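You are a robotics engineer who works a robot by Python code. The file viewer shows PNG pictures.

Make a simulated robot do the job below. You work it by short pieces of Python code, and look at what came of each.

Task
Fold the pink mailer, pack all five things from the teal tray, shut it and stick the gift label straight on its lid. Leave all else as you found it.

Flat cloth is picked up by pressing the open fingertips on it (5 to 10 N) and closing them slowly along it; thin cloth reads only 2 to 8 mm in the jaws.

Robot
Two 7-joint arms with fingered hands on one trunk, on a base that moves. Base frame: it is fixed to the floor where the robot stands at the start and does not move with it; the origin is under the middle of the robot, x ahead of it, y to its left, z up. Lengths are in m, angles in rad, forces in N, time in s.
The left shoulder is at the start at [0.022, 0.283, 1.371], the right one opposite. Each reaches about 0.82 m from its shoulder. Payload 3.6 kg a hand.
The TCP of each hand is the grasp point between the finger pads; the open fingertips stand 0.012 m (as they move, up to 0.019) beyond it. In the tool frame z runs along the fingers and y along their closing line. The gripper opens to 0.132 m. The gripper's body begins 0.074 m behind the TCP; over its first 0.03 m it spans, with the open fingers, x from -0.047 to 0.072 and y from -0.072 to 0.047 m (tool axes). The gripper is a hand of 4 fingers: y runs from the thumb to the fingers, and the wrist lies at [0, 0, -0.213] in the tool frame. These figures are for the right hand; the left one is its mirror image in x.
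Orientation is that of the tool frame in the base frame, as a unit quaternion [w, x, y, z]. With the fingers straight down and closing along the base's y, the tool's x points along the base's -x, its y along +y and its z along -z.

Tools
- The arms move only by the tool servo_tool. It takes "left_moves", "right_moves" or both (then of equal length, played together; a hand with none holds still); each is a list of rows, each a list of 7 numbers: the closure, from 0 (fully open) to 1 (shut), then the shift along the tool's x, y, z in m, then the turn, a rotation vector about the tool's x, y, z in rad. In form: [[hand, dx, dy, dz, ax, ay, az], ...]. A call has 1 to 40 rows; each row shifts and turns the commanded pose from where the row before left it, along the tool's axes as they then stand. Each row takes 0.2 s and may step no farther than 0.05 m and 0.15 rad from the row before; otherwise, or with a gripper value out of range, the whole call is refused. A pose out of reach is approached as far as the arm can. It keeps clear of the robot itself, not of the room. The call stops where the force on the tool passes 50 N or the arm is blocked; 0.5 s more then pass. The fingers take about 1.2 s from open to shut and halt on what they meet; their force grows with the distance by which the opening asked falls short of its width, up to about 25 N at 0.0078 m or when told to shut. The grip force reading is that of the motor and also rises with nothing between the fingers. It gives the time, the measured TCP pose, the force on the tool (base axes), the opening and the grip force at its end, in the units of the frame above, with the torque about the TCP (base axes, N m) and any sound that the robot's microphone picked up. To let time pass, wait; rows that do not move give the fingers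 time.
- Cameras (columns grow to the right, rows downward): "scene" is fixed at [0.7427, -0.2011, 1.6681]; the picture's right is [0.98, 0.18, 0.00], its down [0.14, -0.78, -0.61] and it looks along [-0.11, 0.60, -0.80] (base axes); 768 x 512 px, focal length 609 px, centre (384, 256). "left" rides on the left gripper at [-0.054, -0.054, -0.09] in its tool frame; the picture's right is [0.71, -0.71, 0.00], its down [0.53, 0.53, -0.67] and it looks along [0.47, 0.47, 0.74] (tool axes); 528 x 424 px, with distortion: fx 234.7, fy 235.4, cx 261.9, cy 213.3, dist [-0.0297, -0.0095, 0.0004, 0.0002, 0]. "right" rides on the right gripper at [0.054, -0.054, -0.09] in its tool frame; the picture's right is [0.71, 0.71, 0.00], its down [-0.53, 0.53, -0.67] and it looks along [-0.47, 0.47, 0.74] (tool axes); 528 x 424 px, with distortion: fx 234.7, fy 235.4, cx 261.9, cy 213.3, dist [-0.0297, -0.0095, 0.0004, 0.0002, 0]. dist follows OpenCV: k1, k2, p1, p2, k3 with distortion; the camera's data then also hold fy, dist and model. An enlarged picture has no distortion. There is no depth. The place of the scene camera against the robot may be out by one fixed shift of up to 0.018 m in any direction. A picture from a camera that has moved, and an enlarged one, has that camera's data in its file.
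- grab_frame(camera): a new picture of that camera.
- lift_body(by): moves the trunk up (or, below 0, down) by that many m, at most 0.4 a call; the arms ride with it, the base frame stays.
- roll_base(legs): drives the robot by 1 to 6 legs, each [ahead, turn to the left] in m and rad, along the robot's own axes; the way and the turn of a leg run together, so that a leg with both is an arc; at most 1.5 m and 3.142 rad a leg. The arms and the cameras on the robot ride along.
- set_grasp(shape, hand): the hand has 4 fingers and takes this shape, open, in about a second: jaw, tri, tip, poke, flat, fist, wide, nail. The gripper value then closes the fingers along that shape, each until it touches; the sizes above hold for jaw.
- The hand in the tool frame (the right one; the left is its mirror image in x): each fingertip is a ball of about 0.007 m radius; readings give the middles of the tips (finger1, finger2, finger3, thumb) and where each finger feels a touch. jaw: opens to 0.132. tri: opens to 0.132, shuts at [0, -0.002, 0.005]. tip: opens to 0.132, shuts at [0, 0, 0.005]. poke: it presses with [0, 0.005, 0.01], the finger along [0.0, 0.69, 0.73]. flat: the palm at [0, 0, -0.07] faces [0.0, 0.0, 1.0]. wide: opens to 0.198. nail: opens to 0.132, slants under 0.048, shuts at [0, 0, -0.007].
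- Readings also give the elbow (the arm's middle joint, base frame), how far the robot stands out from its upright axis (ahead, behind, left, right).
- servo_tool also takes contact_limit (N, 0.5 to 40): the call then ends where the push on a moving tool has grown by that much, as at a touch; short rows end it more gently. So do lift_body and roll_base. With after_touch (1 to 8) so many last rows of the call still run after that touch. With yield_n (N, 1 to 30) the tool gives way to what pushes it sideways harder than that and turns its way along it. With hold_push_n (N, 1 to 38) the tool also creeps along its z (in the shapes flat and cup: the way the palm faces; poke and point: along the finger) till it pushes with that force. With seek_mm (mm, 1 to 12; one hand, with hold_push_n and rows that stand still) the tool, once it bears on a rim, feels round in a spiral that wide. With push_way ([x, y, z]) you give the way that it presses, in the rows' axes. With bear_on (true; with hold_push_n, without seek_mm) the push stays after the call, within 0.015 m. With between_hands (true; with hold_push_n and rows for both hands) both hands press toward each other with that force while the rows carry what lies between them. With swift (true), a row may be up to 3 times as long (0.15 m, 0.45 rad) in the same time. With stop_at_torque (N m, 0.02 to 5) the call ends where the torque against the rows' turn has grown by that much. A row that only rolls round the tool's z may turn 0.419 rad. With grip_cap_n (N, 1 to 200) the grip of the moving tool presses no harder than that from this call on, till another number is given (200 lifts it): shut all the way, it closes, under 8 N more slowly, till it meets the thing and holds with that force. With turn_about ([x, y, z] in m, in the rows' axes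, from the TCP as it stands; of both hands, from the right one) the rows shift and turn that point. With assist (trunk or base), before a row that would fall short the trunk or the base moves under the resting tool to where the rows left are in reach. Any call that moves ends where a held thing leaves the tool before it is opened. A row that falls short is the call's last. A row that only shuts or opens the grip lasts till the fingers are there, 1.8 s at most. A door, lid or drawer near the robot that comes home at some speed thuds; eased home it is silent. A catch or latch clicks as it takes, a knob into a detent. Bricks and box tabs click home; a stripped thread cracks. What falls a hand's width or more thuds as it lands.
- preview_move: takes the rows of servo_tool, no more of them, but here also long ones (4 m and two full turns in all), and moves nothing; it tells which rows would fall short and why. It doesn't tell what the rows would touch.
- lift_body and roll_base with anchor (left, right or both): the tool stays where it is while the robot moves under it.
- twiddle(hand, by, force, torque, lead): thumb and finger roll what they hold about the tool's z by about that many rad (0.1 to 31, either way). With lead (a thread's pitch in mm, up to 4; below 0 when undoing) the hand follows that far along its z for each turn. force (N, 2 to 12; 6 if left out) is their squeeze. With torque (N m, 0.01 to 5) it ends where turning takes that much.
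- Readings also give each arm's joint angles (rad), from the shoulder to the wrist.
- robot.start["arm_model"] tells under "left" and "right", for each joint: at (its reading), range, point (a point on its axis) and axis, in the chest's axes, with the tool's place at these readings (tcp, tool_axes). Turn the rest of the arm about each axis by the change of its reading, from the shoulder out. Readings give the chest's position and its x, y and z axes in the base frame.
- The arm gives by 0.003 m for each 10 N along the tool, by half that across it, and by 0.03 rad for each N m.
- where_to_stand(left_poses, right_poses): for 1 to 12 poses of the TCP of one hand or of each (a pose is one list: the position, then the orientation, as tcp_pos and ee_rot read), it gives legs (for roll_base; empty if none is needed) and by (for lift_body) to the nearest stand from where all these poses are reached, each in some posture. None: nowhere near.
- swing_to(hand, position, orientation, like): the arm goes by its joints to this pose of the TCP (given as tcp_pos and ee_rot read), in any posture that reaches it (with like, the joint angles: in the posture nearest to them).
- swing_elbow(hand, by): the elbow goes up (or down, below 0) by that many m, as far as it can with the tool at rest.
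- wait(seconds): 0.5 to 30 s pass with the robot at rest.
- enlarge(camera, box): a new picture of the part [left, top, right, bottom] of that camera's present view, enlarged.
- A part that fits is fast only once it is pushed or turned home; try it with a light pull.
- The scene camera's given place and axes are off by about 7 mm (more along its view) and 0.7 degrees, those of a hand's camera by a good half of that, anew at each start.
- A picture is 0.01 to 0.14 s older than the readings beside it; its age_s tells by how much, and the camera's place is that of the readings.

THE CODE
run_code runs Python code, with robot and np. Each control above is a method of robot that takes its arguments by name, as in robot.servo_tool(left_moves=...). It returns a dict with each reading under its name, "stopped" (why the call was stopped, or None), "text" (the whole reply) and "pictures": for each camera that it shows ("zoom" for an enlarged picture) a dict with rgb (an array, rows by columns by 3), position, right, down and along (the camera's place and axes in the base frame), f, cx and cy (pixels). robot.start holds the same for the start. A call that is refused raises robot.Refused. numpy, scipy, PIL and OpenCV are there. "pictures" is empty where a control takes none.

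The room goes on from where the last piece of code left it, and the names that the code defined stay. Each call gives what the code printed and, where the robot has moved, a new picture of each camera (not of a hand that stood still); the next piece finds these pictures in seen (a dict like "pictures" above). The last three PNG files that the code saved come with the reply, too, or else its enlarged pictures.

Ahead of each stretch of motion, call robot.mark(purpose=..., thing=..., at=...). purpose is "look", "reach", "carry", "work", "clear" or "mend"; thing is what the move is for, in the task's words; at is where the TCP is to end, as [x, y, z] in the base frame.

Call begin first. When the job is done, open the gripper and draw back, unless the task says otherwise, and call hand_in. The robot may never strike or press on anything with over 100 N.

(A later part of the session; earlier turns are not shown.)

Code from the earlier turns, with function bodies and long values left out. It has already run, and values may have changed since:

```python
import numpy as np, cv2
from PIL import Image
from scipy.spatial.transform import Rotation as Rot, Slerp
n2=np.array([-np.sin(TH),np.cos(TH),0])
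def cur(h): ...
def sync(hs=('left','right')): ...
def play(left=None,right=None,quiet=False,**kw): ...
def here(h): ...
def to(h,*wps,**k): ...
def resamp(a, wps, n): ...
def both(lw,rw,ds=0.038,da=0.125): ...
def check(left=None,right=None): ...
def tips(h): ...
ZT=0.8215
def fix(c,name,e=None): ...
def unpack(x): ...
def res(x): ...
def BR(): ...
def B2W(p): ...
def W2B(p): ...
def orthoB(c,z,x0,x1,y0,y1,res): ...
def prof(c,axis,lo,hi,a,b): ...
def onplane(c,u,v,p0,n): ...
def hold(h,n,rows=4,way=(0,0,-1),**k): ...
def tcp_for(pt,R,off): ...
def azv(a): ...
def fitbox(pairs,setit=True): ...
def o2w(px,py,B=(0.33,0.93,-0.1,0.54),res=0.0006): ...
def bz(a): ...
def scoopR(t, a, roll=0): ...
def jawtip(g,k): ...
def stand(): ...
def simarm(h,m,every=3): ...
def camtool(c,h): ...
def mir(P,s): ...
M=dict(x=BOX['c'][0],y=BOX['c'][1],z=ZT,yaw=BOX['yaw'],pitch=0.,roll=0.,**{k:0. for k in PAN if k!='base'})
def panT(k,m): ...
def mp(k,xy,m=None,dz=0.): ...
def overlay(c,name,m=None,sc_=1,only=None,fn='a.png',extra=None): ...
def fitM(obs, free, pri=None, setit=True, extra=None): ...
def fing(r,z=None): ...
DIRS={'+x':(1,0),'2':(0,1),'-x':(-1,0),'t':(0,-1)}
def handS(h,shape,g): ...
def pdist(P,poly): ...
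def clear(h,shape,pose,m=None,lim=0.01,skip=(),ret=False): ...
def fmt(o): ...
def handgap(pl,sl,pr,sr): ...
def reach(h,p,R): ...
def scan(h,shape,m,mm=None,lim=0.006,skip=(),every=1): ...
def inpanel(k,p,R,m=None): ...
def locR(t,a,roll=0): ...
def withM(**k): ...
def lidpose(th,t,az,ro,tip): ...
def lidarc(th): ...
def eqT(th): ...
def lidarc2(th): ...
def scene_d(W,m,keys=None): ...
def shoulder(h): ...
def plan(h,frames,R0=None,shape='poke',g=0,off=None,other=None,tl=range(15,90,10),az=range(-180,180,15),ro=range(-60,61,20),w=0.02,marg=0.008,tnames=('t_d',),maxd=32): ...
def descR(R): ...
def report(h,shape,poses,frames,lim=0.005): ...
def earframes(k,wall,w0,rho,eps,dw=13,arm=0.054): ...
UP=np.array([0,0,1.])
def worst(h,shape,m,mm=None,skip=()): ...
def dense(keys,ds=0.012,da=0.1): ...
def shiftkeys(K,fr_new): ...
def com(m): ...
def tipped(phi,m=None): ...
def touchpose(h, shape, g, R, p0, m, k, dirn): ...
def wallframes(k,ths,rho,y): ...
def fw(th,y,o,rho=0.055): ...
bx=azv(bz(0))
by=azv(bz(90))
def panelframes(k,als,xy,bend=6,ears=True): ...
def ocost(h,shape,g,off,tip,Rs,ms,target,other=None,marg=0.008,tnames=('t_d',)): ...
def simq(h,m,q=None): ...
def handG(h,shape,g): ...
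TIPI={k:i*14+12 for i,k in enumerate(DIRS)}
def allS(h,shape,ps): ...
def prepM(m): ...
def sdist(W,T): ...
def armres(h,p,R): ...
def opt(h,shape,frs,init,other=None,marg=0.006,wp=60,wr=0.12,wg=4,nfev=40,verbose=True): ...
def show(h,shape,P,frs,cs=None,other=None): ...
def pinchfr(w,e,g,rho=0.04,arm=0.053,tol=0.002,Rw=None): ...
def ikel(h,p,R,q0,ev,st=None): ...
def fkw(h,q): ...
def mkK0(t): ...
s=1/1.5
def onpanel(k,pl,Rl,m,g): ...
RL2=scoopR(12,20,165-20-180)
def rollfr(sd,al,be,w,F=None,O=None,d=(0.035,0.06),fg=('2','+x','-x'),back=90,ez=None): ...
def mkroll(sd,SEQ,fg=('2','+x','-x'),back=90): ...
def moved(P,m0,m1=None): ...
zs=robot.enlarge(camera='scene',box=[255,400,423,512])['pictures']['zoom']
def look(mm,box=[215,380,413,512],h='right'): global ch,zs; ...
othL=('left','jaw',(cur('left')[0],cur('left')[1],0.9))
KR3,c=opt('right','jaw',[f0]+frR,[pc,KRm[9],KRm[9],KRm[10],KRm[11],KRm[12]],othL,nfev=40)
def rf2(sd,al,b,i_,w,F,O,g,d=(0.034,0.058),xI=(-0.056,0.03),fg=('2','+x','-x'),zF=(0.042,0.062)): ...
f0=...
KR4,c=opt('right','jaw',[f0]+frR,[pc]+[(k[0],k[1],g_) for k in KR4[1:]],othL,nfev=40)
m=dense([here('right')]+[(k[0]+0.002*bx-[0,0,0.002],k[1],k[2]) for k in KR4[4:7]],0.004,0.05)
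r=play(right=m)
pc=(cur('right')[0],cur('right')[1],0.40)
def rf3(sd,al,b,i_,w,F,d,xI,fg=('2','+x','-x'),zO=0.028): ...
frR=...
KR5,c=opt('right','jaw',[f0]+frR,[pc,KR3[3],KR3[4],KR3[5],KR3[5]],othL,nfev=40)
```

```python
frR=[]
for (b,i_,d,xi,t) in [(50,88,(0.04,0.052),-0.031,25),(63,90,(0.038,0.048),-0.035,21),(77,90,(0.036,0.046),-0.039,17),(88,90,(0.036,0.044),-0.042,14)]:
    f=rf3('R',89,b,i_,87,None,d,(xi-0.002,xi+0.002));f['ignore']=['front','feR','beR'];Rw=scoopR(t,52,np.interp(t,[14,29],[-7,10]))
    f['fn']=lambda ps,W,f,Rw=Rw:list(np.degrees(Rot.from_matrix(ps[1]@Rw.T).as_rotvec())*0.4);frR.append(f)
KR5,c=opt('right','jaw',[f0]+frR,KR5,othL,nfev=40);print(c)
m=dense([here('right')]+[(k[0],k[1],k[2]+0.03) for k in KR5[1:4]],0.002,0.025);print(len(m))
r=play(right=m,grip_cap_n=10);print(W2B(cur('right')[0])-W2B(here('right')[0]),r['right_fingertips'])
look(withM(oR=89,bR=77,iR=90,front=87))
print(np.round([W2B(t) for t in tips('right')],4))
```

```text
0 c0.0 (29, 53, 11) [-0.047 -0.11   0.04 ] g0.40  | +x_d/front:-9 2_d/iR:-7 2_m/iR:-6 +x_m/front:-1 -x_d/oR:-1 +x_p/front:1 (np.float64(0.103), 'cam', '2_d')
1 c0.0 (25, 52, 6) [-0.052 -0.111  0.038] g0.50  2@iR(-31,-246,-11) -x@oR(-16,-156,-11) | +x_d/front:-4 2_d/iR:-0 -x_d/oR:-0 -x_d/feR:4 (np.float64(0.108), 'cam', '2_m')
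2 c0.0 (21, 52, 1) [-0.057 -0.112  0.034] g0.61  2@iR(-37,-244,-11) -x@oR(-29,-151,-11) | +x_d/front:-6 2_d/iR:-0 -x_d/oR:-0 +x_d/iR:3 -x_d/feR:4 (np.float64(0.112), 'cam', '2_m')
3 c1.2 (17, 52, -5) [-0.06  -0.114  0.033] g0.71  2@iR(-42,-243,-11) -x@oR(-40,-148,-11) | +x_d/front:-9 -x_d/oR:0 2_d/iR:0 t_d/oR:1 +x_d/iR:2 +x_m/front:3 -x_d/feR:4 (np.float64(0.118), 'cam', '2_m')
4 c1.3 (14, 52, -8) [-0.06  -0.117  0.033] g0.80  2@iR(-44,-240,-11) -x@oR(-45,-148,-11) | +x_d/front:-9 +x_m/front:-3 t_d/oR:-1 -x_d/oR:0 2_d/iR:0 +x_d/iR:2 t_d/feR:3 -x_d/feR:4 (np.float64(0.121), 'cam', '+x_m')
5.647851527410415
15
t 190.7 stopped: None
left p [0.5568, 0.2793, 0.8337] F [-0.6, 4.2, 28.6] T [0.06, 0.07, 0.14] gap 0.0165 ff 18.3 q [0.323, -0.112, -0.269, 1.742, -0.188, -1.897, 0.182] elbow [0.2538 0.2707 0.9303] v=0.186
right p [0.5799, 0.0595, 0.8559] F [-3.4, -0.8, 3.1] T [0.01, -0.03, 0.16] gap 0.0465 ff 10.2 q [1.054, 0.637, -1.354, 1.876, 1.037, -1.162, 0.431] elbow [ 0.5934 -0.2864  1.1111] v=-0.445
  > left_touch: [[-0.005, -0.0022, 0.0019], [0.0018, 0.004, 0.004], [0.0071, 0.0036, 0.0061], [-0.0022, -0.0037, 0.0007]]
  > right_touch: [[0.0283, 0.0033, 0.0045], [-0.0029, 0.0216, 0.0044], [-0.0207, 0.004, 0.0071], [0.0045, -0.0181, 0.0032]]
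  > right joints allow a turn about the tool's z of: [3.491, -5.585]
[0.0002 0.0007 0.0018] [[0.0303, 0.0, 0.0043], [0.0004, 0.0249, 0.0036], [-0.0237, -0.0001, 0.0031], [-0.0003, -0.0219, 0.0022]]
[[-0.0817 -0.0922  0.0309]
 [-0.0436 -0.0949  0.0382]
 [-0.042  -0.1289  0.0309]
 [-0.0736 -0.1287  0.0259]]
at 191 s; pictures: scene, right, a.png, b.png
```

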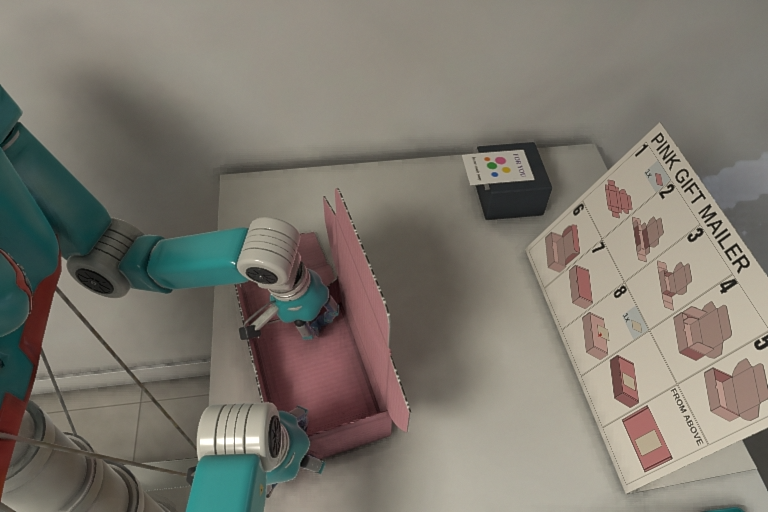

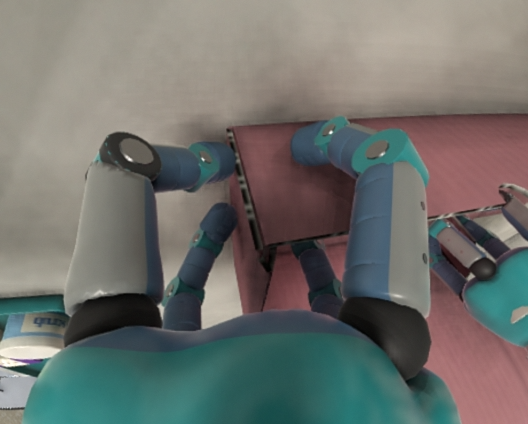

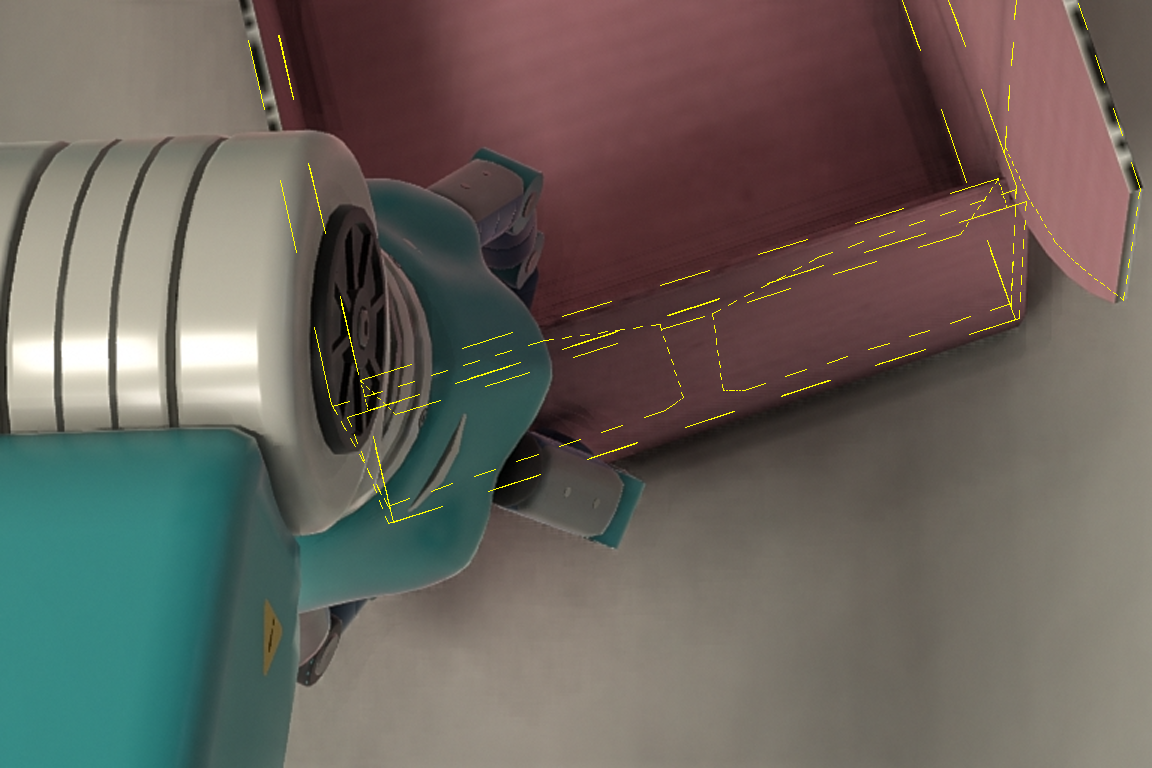

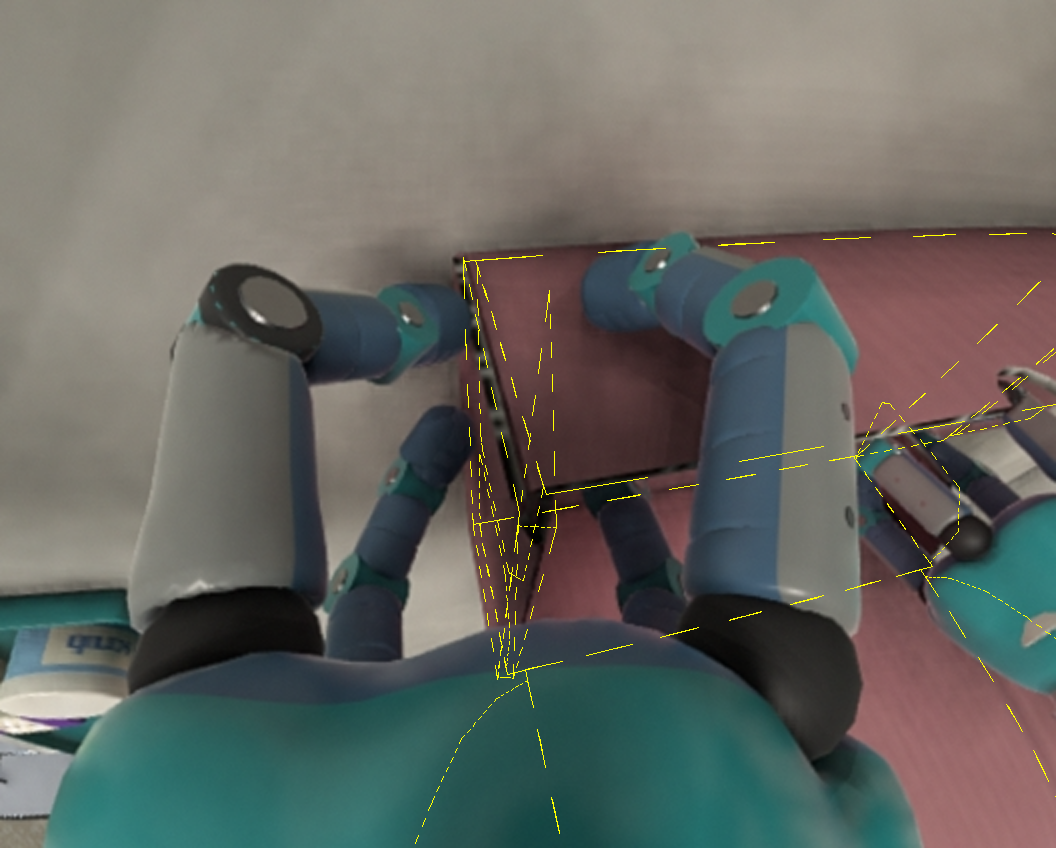

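```python
k=KR5[4]
m=dense([here('right'),(k[0]+0.002*by,k[1],0.95)],0.001,0.02);m+=[m[-1]]*3;print(len(m))
r=play(right=m,grip_cap_n=20);print(W2B(cur('right')[0])-W2B(here('right')[0]),r['right_fingertips'])
print(np.round([W2B(t) for t in tips('right')],4))
look(withM(oR=90,bR=88,iR=90,front=88))
Image.fromarray(cv2.resize(robot.enlarge(camera='right',box=[200,200,330,305])['pictures']['zoom']['rgb'],None,fx=1.5,fy=1.5)).save('c.png')
```

```text
7
t 192.2 stopped: None
left p [0.5569, 0.2793, 0.8338] F [-0.2, 3.8, 26.9] T [0.07, 0.03, 0.13] gap 0.0165 ff 17.7 q [0.323, -0.112, -0.269, 1.742, -0.188, -1.897, 0.182] elbow [0.2538 0.2707 0.9303] v=0.186
right p [0.5794, 0.0578, 0.8548] F [-3.6, -3.6, 1.3] T [0.06, -0.08, 0.48] gap 0.0441 ff 19.5 q [1.063, 0.62, -1.351, 1.857, 1.065, -1.206, 0.475] elbow [ 0.5918 -0.2788  1.1112] v=-0.437
  > left_touch: [[-0.0052, -0.0021, 0.0018], [0.0023, 0.0041, 0.0041], [0.0069, 0.004, 0.0065], [-0.0011, -0.0044, 0.0008]]
  > right_touch: [[0.0277, 0.0028, 0.0078], [-0.0038, 0.0225, 0.0075], [-0.0161, 0.0034, 0.007], [0.0029, -0.0149, 0.0026]]
  > right joints allow a turn about the tool's z of: [3.316, -5.411]
[-0.0015  0.0002  0.0004] [[0.0298, 0.0003, 0.0041], [0.0002, 0.0234, 0.0022], [-0.0193, -0.0001, 0.0012], [0.0005, -0.0175, 0.0006]]
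[[-0.0814 -0.0926  0.0305]
 [-0.0448 -0.0985  0.0369]
 [-0.0477 -0.1284  0.0314]
 [-0.0738 -0.1261  0.0284]]
at 192 s; pictures: scene, right, a.png, b.png, c.png
```

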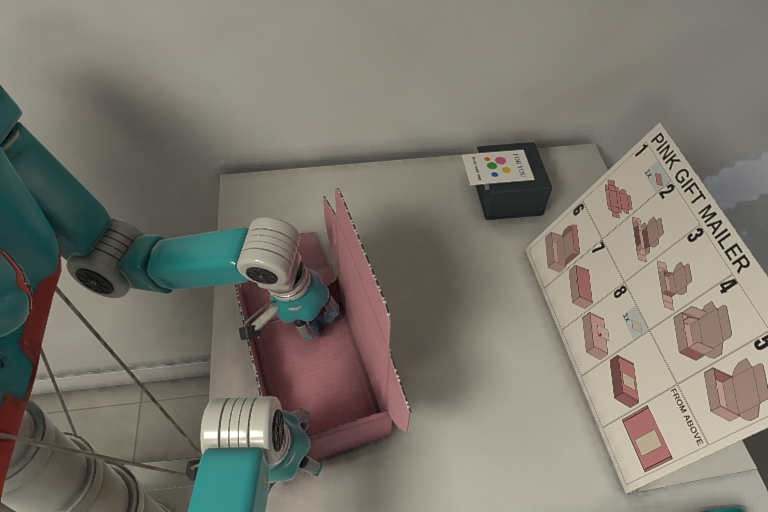

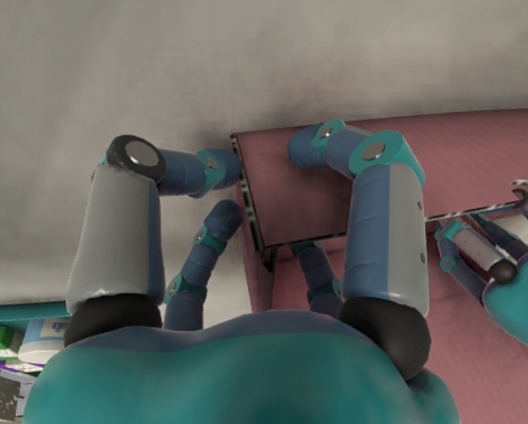

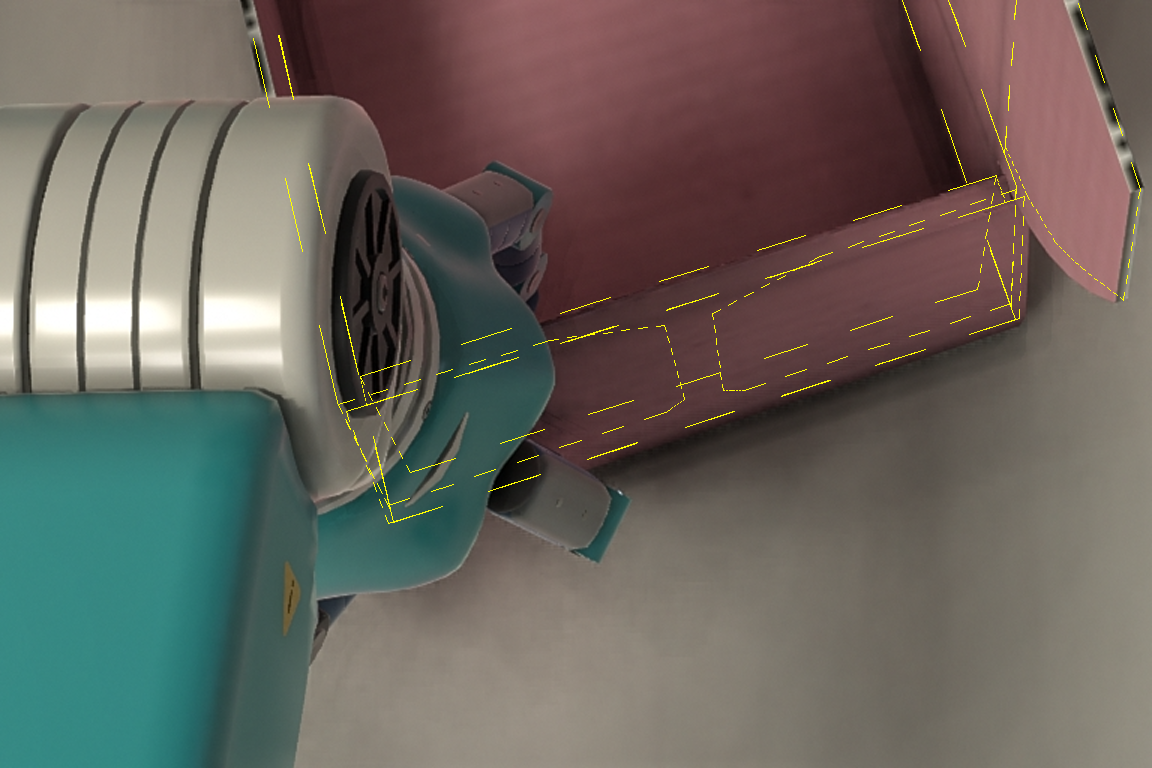

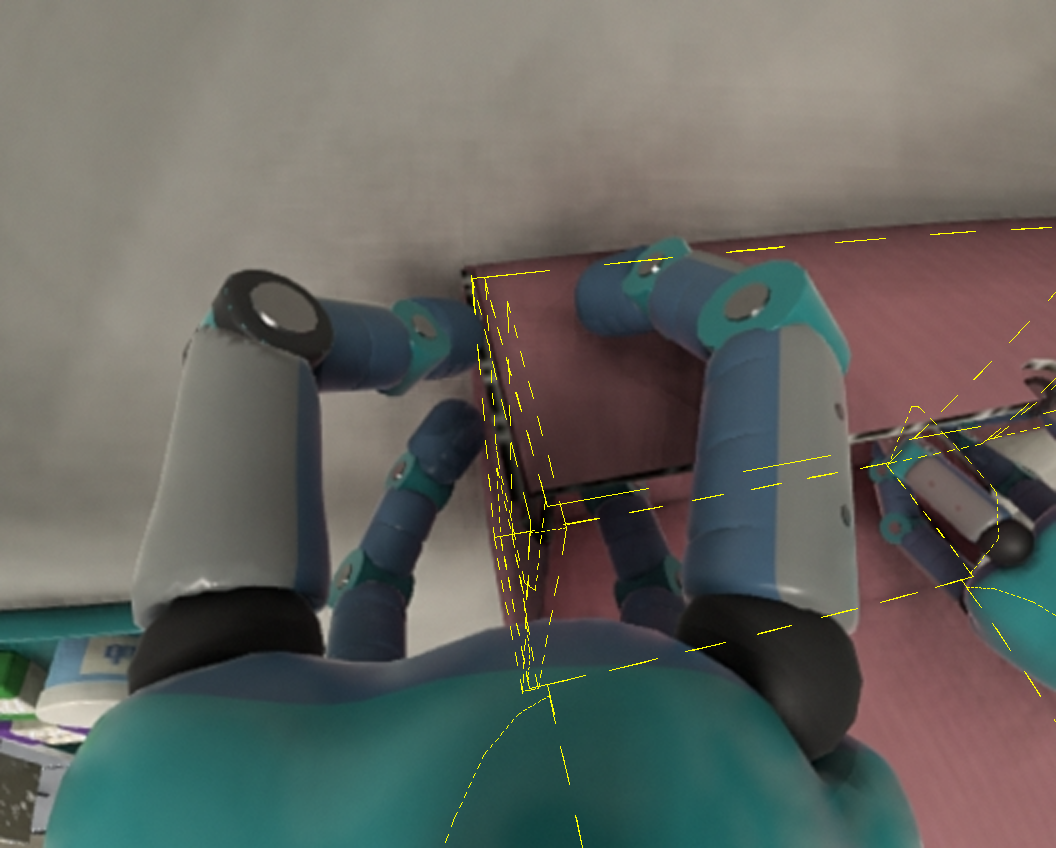

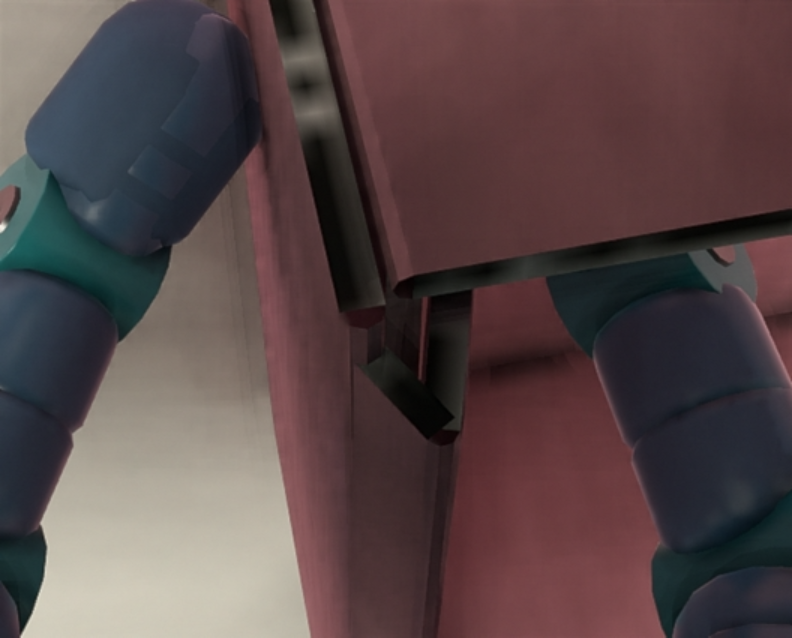

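```python
M.update(oR=90,bR=48,iR=122,front=88,back=90,feR=90,beR=90)
pR=(cur('right')[0],cur('right')[1],0.76)
for t,a,cam in [(25,-75,180),(25,-75,150),(25,-75,120),(25,-70,90),(18,-70,135),(18,-70,90)]:
    R=scoopR(t,a,(cam-45)-a-180)
    p=touchpose('left','jaw',0.98,R,B2W([0.022,-0.117,0.12]),M,'bR',-UP)
    W,_,_=allS('left','jaw',(p,R,0.98));print(t,a,cam,np.round(W2B(p),3),fmt(clear('left','jaw',(p,R,0.98),lim=0.012)),handgap((p,R,0.98),'jaw',pR,'jaw'),reach('left',p,R))
    print('    ',[np.round(W2B(W[TIPI[k]]),3).tolist() for k in DIRS])
```

```text
25 -75 180 [ 0.022 -0.117  0.095] t_d/bR:-0 t_d/iR:0 +x_d/bR:1 +x_d/iR:2 t_d/oR:7 -x_d/bR:7 2_d/bR:8 +x_d/oR:8 -x_d/iR:9 2_d/iR:10 -x_d/oR:10 2_d/oR:12 (np.float64(0.012), 'cam', 'body') q[ 0.62 -0.33 -0.21  1.47  0.13 -1.73 -0.01] e0.0000 elbow z0.990 v0.109
     [[0.029, -0.113, 0.089], [0.029, -0.125, 0.094], [0.016, -0.125, 0.093], [0.016, -0.113, 0.087]]
25 -75 150 [ 0.022 -0.117  0.094] t_d/iR:-0 t_d/bR:0 +x_d/bR:2 +x_d/iR:3 -x_d/bR:3 -x_d/iR:5 t_d/oR:7 -x_d/oR:8 +x_d/oR:8 2_d/bR:10 2_d/iR:11 (np.float64(0.007), '-x_p', 'body') q[ 0.65 -0.21 -0.35  1.47  0.3  -1.7  -0.39] e0.0000 elbow z0.990 v0.140
     [[0.031, -0.116, 0.09], [0.025, -0.127, 0.094], [0.013, -0.121, 0.09], [0.02, -0.111, 0.086]]
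25 -75 120 [ 0.022 -0.117  0.094] t_d/iR:-0 -x_d/bR:0 t_d/bR:0 -x_d/iR:1 +x_d/bR:5 -x_d/oR:6 +x_d/iR:6 t_d/oR:8 2_d/bR:9 +x_d/oR:9 2_d/iR:11 2_d/oR:11 t_d/beR:12 (np.float64(0.012), '-x_m', '2_p') q[ 0.71 -0.09 -0.48  1.47  0.45 -1.64 -0.79] e0.0000 elbow z0.997 v0.169
     [[0.031, -0.121, 0.092], [0.02, -0.127, 0.093], [0.014, -0.117, 0.088], [0.025, -0.111, 0.086]]
25 -70 90 [ 0.022 -0.117  0.095] -x_d/bR:0 -x_d/iR:0 t_d/bR:2 t_d/iR:2 -x_d/oR:7 2_d/bR:7 +x_d/bR:9 t_d/oR:9 2_d/iR:9 +x_d/iR:10 2_d/oR:10 (np.float64(0.017), '2_p', 'body') q[ 0.77  0.03 -0.63  1.5   0.57 -1.57 -1.17] e0.0000 elbow z1.010 v0.196
     [[0.029, -0.125, 0.095], [0.016, -0.125, 0.093], [0.016, -0.113, 0.087], [0.029, -0.113, 0.089]]
18 -70 135 [ 0.022 -0.117  0.093] t_d/iR:-0 -x_d/bR:-0 t_d/bR:1 -x_d/iR:1 +x_d/bR:2 +x_d/iR:3 -x_d/oR:5 +x_d/oR:7 2_d/bR:8 t_d/oR:8 2_d/iR:9 2_d/oR:10 (np.float64(0.007), '-x_p', 'body') q[ 0.75 -0.18 -0.42  1.38  0.32 -1.75 -0.57] e0.0001 elbow z1.007 v0.140
     [[0.032, -0.118, 0.09], [0.022, -0.127, 0.091], [0.013, -0.118, 0.088], [0.023, -0.109, 0.086]]
18 -70 90 [ 0.022 -0.117  0.094] -x_d/bR:0 -x_d/iR:0 t_d/bR:1 t_d/iR:1 2_d/bR:6 +x_d/bR:7 -x_d/oR:7 2_d/iR:7 +x_d/iR:8 t_d/oR:9 2_d/oR:9 +x_d/oR:10 (np.float64(0.02), '2_p', 'body') q[ 0.84 -0.03 -0.61  1.39  0.55 -1.67 -1.18] e0.0000 elbow z1.024 v0.175
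     [[0.029, -0.125, 0.092], [0.016, -0.125, 0.091], [0.016, -0.112, 0.087], [0.029, -0.112, 0.088]]
at 192 s; pictures: none, as the robot has not moved
```

```python
RT=scoopR(18,-70,(90-45)+70-180)
pT=touchpose('left','jaw',0.98,RT,B2W([0.025,-0.1195,0.12]),M,'bR',-UP)
pl=here('left');offL=np.array([0,0,0.013])
wL=[(pl[0]+[0,0,0.02],RL2,0.72),(pl[0]+[0,0,0.095]-0.008*bx+0.004*by,RL2,0.72),(B2W([0.01,0.02,0.135]),scoopR(15,-30,-75),0.9),(pT+[0,0,0.035],RT,0.98),(pT+[0,0,0.016],RT,0.98)]
mL=to('left',*wL,ds=0.03,da=0.14);print(len(mL));scan('left','jaw',[(p-offL,R,g) for p,R,g in mL[2:]],lim=0.008)
print(min(handgap((a[0]-offL,a[1],a[2]),'jaw',pR,'jaw')[0] for a in mL));simarm('left',mL,4)
ok=check(left=mL)
```

```text
21
18 -x_d/bR:3 -x_d/iR:4 t_d/bR:4 t_d/iR:5
0.024
0 [ 0.35 -0.12 -0.26  1.77 -0.18 -1.97  0.17] e0.0000 elbow u0.331 v0.184 z0.938
4 [ 0.34 -0.37 -0.1   1.93 -0.51 -1.98 -0.26] e0.0290 elbow u0.315 v0.113 z0.954
8 [ 0.35 -0.37 -0.16  1.94 -0.44 -1.98 -0.72] e0.0263 elbow u0.318 v0.111 z0.955
12 [ 0.38 -0.37 -0.18  1.92 -0.36 -1.98 -1.17] e0.0274 elbow u0.324 v0.110 z0.959
16 [ 0.54 -0.37 -0.19  1.72 -0.16 -1.98 -1.44] e0.0138 elbow u0.361 v0.103 z0.981
20 [ 0.73 -0.37 -0.19  1.38  0.05 -1.82 -1.55] e0.0000 elbow u0.397 v0.094 z1.013
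PREVIEW: every row is in reach
at 192 s; pictures: scene
```

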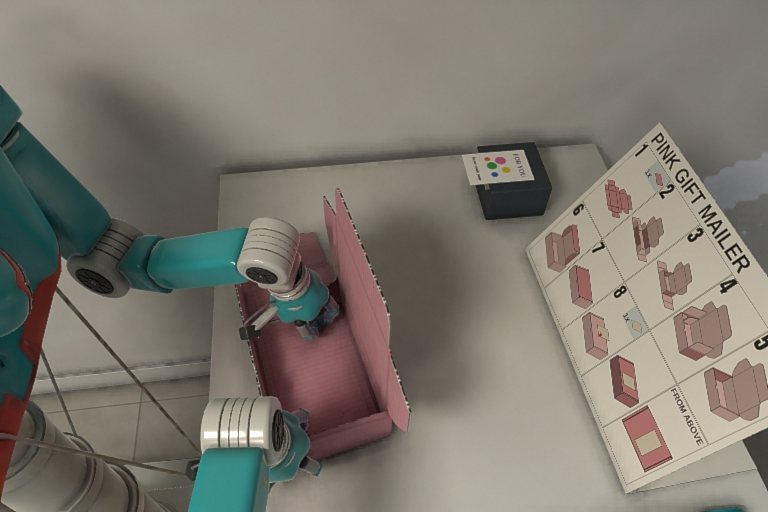

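```python
wL=[(pl[0]+[0,0,0.022],scoopR(14,20,-35),0.72),(pl[0]+[0,0,0.09]-0.012*bx+0.002*by,scoopR(32,10,-35),0.72),(B2W([0.01,0.0,0.13]),scoopR(30,-35,-55),0.9),(pT+[0,0,0.035],scoopR(20,-65,-62),0.98),(pT+[0,0,0.017],RT,0.98)]
mL=to('left',*wL,ds=0.03,da=0.14);print(len(mL));scan('left','jaw',[(p-offL,R,g) for p,R,g in mL[1:]],lim=0.008)
gap=min(handgap((a[0]-offL,a[1],a[2]),'jaw',pR,'jaw')[0] for a in mL);print(gap);S_=simq('left',mL);print(max(s_[1] for s_ in S_),np.round([s_[2]@n2 for s_ in S_],2))
if check(left=mL) and gap>0.012 and max(s_[1] for s_ in S_)<0.004:
    robot.mark(purpose='reach',thing='pink mailer: top of the right wall',at=[float(x) for x in pT])
    r=play(left=mL);print(W2B(cur('left')[0])-W2B(pT));sync(('left',))
    look(M,h='left')
```

```text
19
17 -x_d/bR:4 -x_d/iR:5 t_d/bR:5 t_d/iR:6
0.025
1.6066290373773527e-05 [0.18 0.19 0.2  0.21 0.21 0.22 0.22 0.23 0.23 0.23 0.24 0.24 0.23 0.22 0.21 0.19 0.17 0.18 0.18]
PREVIEW: every row is in reach
t 196.5 stopped: None
left p [0.6591, 0.0966, 0.9181] F [0.1, -0.2, 0.3] T [0.05, 0.0, 0.01] gap 0.0048 ff 3.7 q [0.89, -0.003, -0.632, 1.37, 0.616, -1.663, -1.155] elbow [0.3875 0.3043 1.0352] v=0.180
right p [0.5815, 0.0581, 0.8545] F [0.3, 0.7, 0.6] T [-0.04, -0.06, 0.01] gap 0.0406 ff 20.3 q [1.065, 0.616, -1.349, 1.852, 1.061, -1.21, 0.489] elbow [ 0.5936 -0.2769  1.1101] v=-0.436
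  > right_touch: [[0.017, 0.0036, 0.0052], [-0.0032, 0.0193, 0.0039], [-0.0152, 0.0039, 0.0074], [0.0032, -0.0091, -0.0007]]
  > left joints allow a turn about the tool's z of: [2.094, -0.873]
[ 0.0022 -0.      0.0019]
at 196 s; pictures: scene, right, left, a.png, b.png
```

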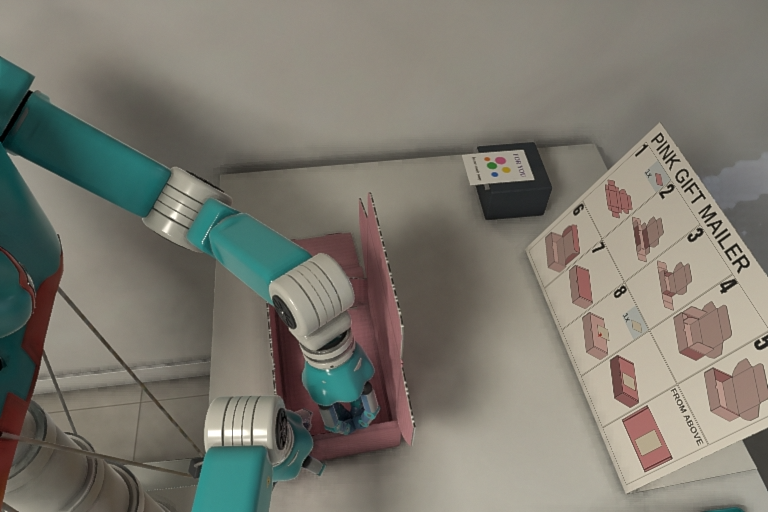

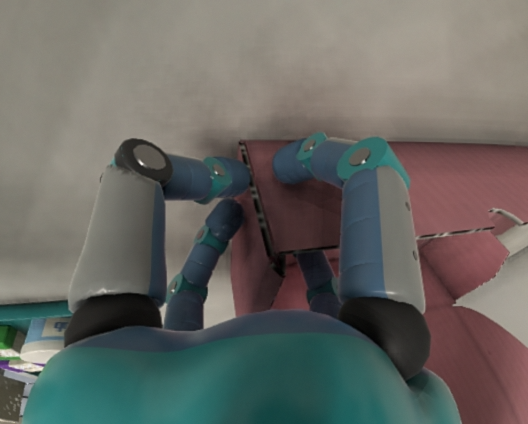

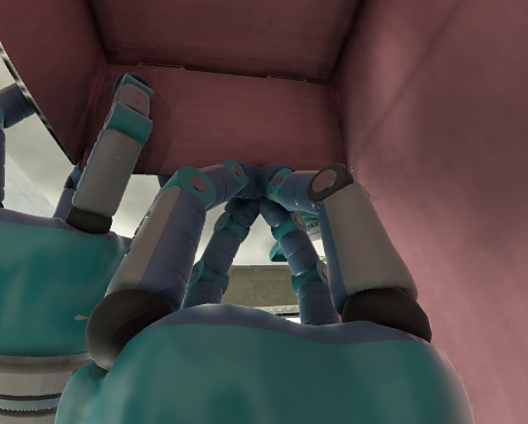

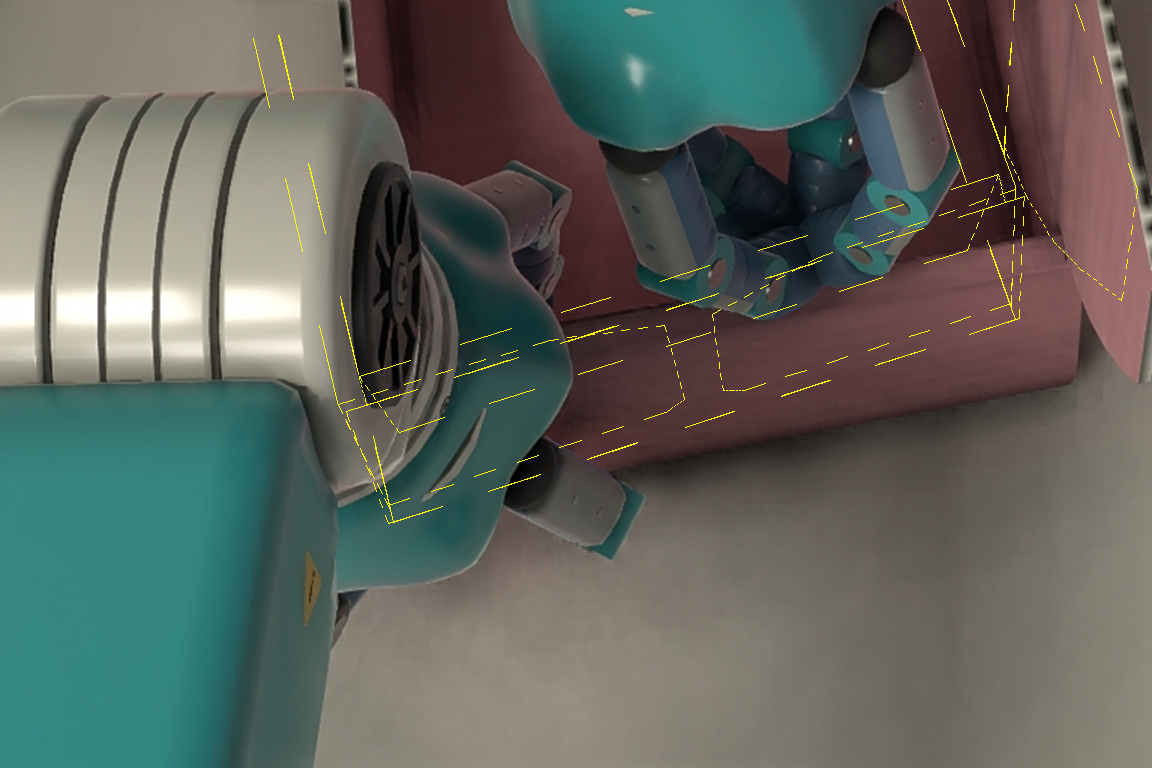

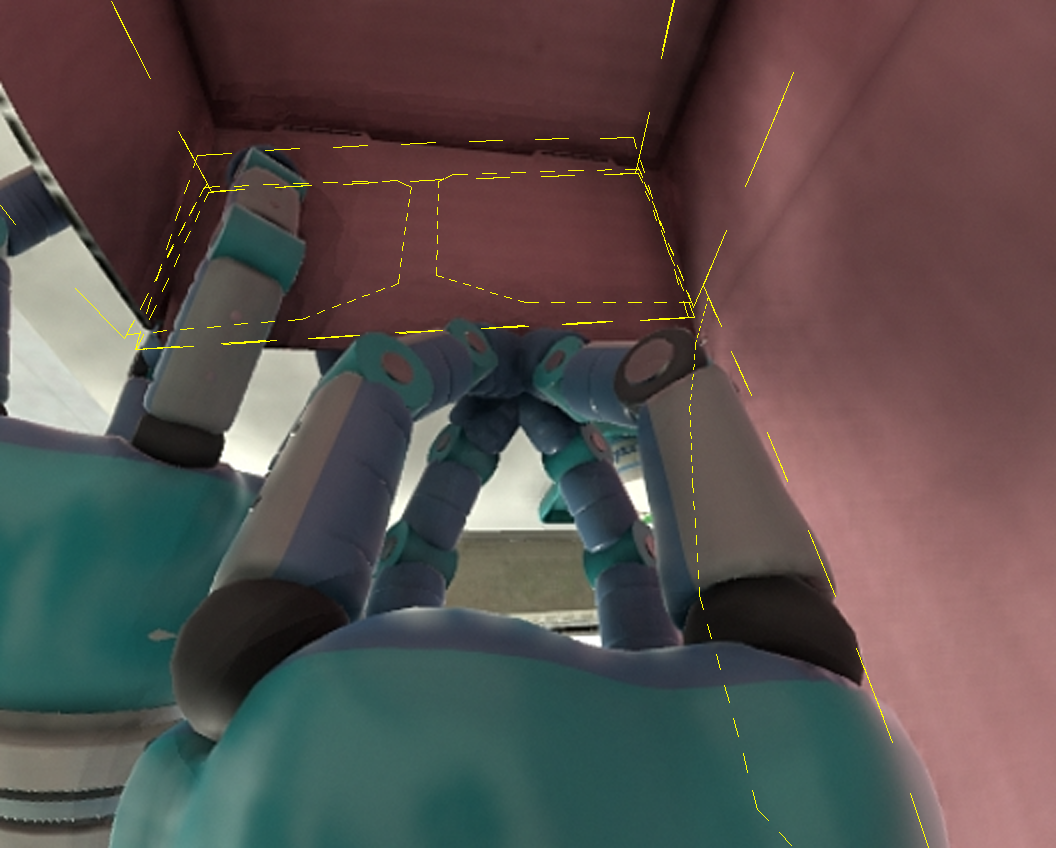

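```python
cs=robot.grab_frame(camera='scene')['pictures']['scene'];cr=robot.grab_frame(camera='right')['pictures']['right'];cl=ch
zl=robot.enlarge(camera='left',box=[80,20,380,220])['pictures']['zoom'];print(zl['rgb'].shape)
def gam(im,k=2,g=0.6): return cv2.resize((255*(im/255.)**g).astype(np.uint8),None,fx=k,fy=k,interpolation=cv2.INTER_CUBIC)
Image.fromarray(gam(zl['rgb'],2)).save('a.png')
z2=robot.enlarge(camera='scene',box=[240,180,440,330])['pictures']['zoom'];Image.fromarray(gam(z2['rgb'],1.5,0.8)).save('b.png')
Image.fromarray(gam(cr['rgb'],2,0.8)).save('c.png')
```

```text
(425, 528, 3)
at 196 s; pictures: a.png, b.png, c.png
```

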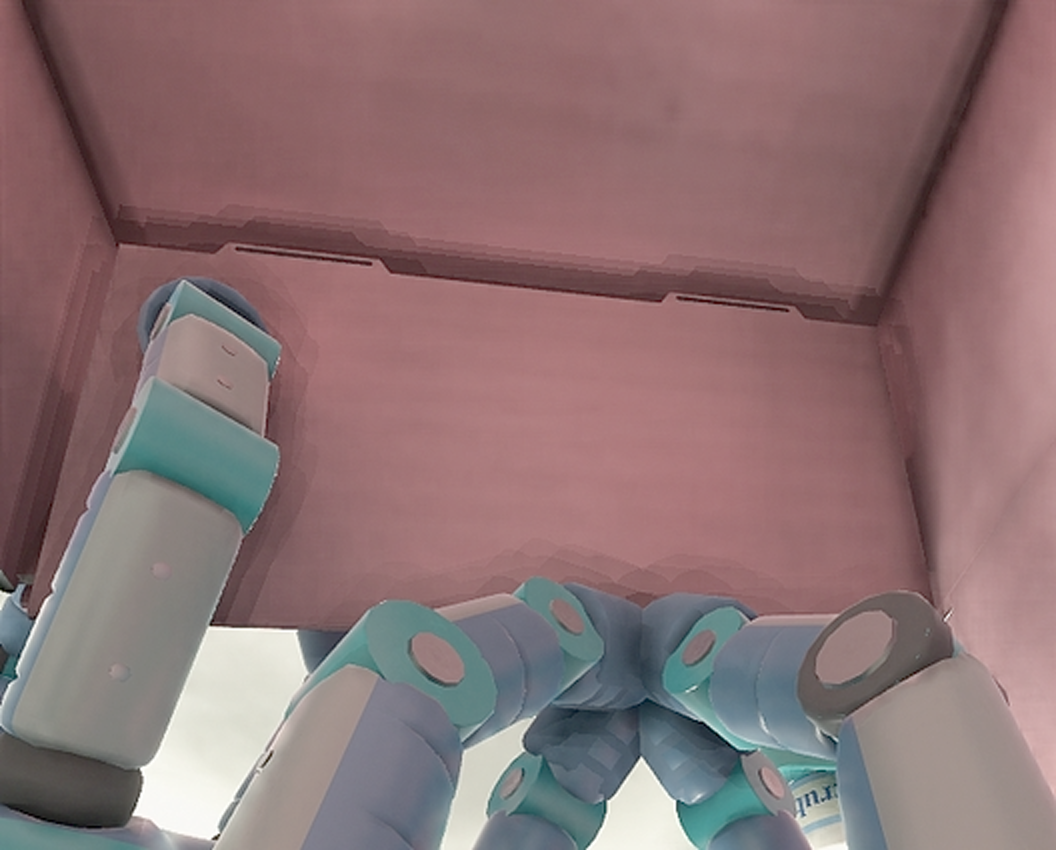

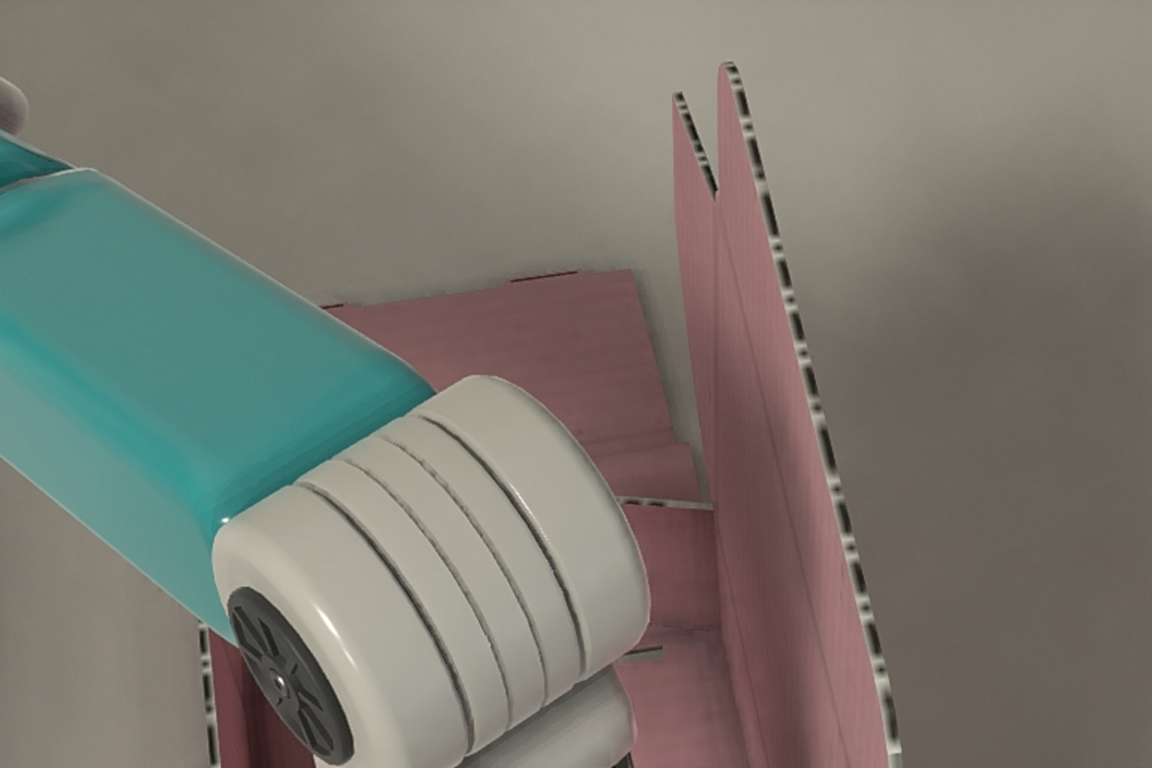

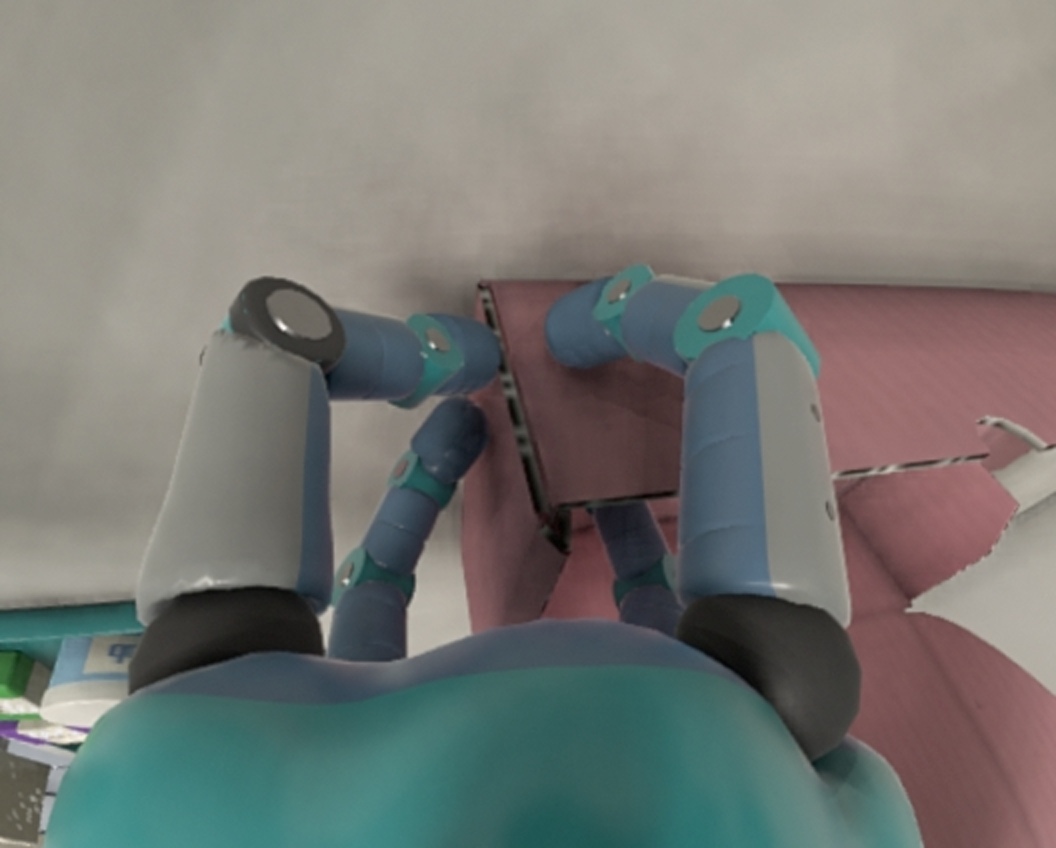

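```python
obs=[(zs,'scene',1075*s,384*s,'base',(0.0775,-0.1215)),(zs,'scene',1080*s,263*s,'oR',(0.0775,-0.1934)),(zs,'scene',1137*s,380*s,'flR',(0.2155,-0.1735)),
 (cr,'right',481/2,283/2,'base',(-0.0775,-0.1215)),(cr,'right',553/2,505/2,'front',(-0.1485,-0.117)),(cr,'right',566/2,550/2,'bR',(-0.073,-0.2)),
 (zl,'left',118/2,244/2,'iR',(-0.07,-0.2707)),(zl,'left',878/2,324/2,'iR',(0.07,-0.2707)),(zl,'left',936/2,612/2,'iR',(0.073,-0.2)),
 (z2,'scene',632*s,269*s,'iL',(0.07,0.2707)),(z2,'scene',689*s,443*s,'oL',(0.0775,0.1934)),(z2,'scene',662*s,650*s,'base',(0.056,0.114)),(z2,'scene',674*s,95*s,'flL',(0.27,0.1735)),(z2,'scene',712*s,508*s,'beL',(0.147,0.117))]
fitM(obs,['x','y','z','yaw','roll','pitch','back','oR','bR','iR','front','lid'],pri={'z':(ZT,0.002),'pitch':(0,1),'roll':(0,1)})
overlay(zs,'scene',sc_=1.5,fn='a.png');overlay(cl,'left',sc_=2,fn='b.png');overlay(cr,'right',sc_=2,fn='c.png')
print(np.round([W2B(t) for t in tips('left')],4),W2B(mp('bR',(0,-0.2))),W2B(mp('iR',(0,-0.2745))))
```

```text
{'x': 0.6027, 'y': 0.1933, 'z': 0.8201, 'yaw': 21.2, 'roll': 0.2, 'pitch': 0.2, 'back': 92.6, 'oR': 89.7, 'bR': 48.2, 'iR': 117.5, 'front': 87.7, 'lid': -2.7} res mm [-0.4 -0.4  0.7 -0.6 -0.5  1.3 -0.6  0.1  1.2  0.3  0.2  0.2  2.7 -0.8 -2.2 -0.7 -0.2  3.6 -0.8  0.2 -0.3  0.1  0.2  0.7  0.2 -1.5  0.3 -0.1]
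[[ 0.0131 -0.1083  0.091 ]
 [ 0.0147 -0.1166  0.0941]
 [ 0.0224 -0.1144  0.0954]
 [ 0.0219 -0.1074  0.0919]] [ 0.0003 -0.1159  0.0759] [ 0.     -0.0969  0.0038]
at 196 s; pictures: a.png, b.png, c.png
```

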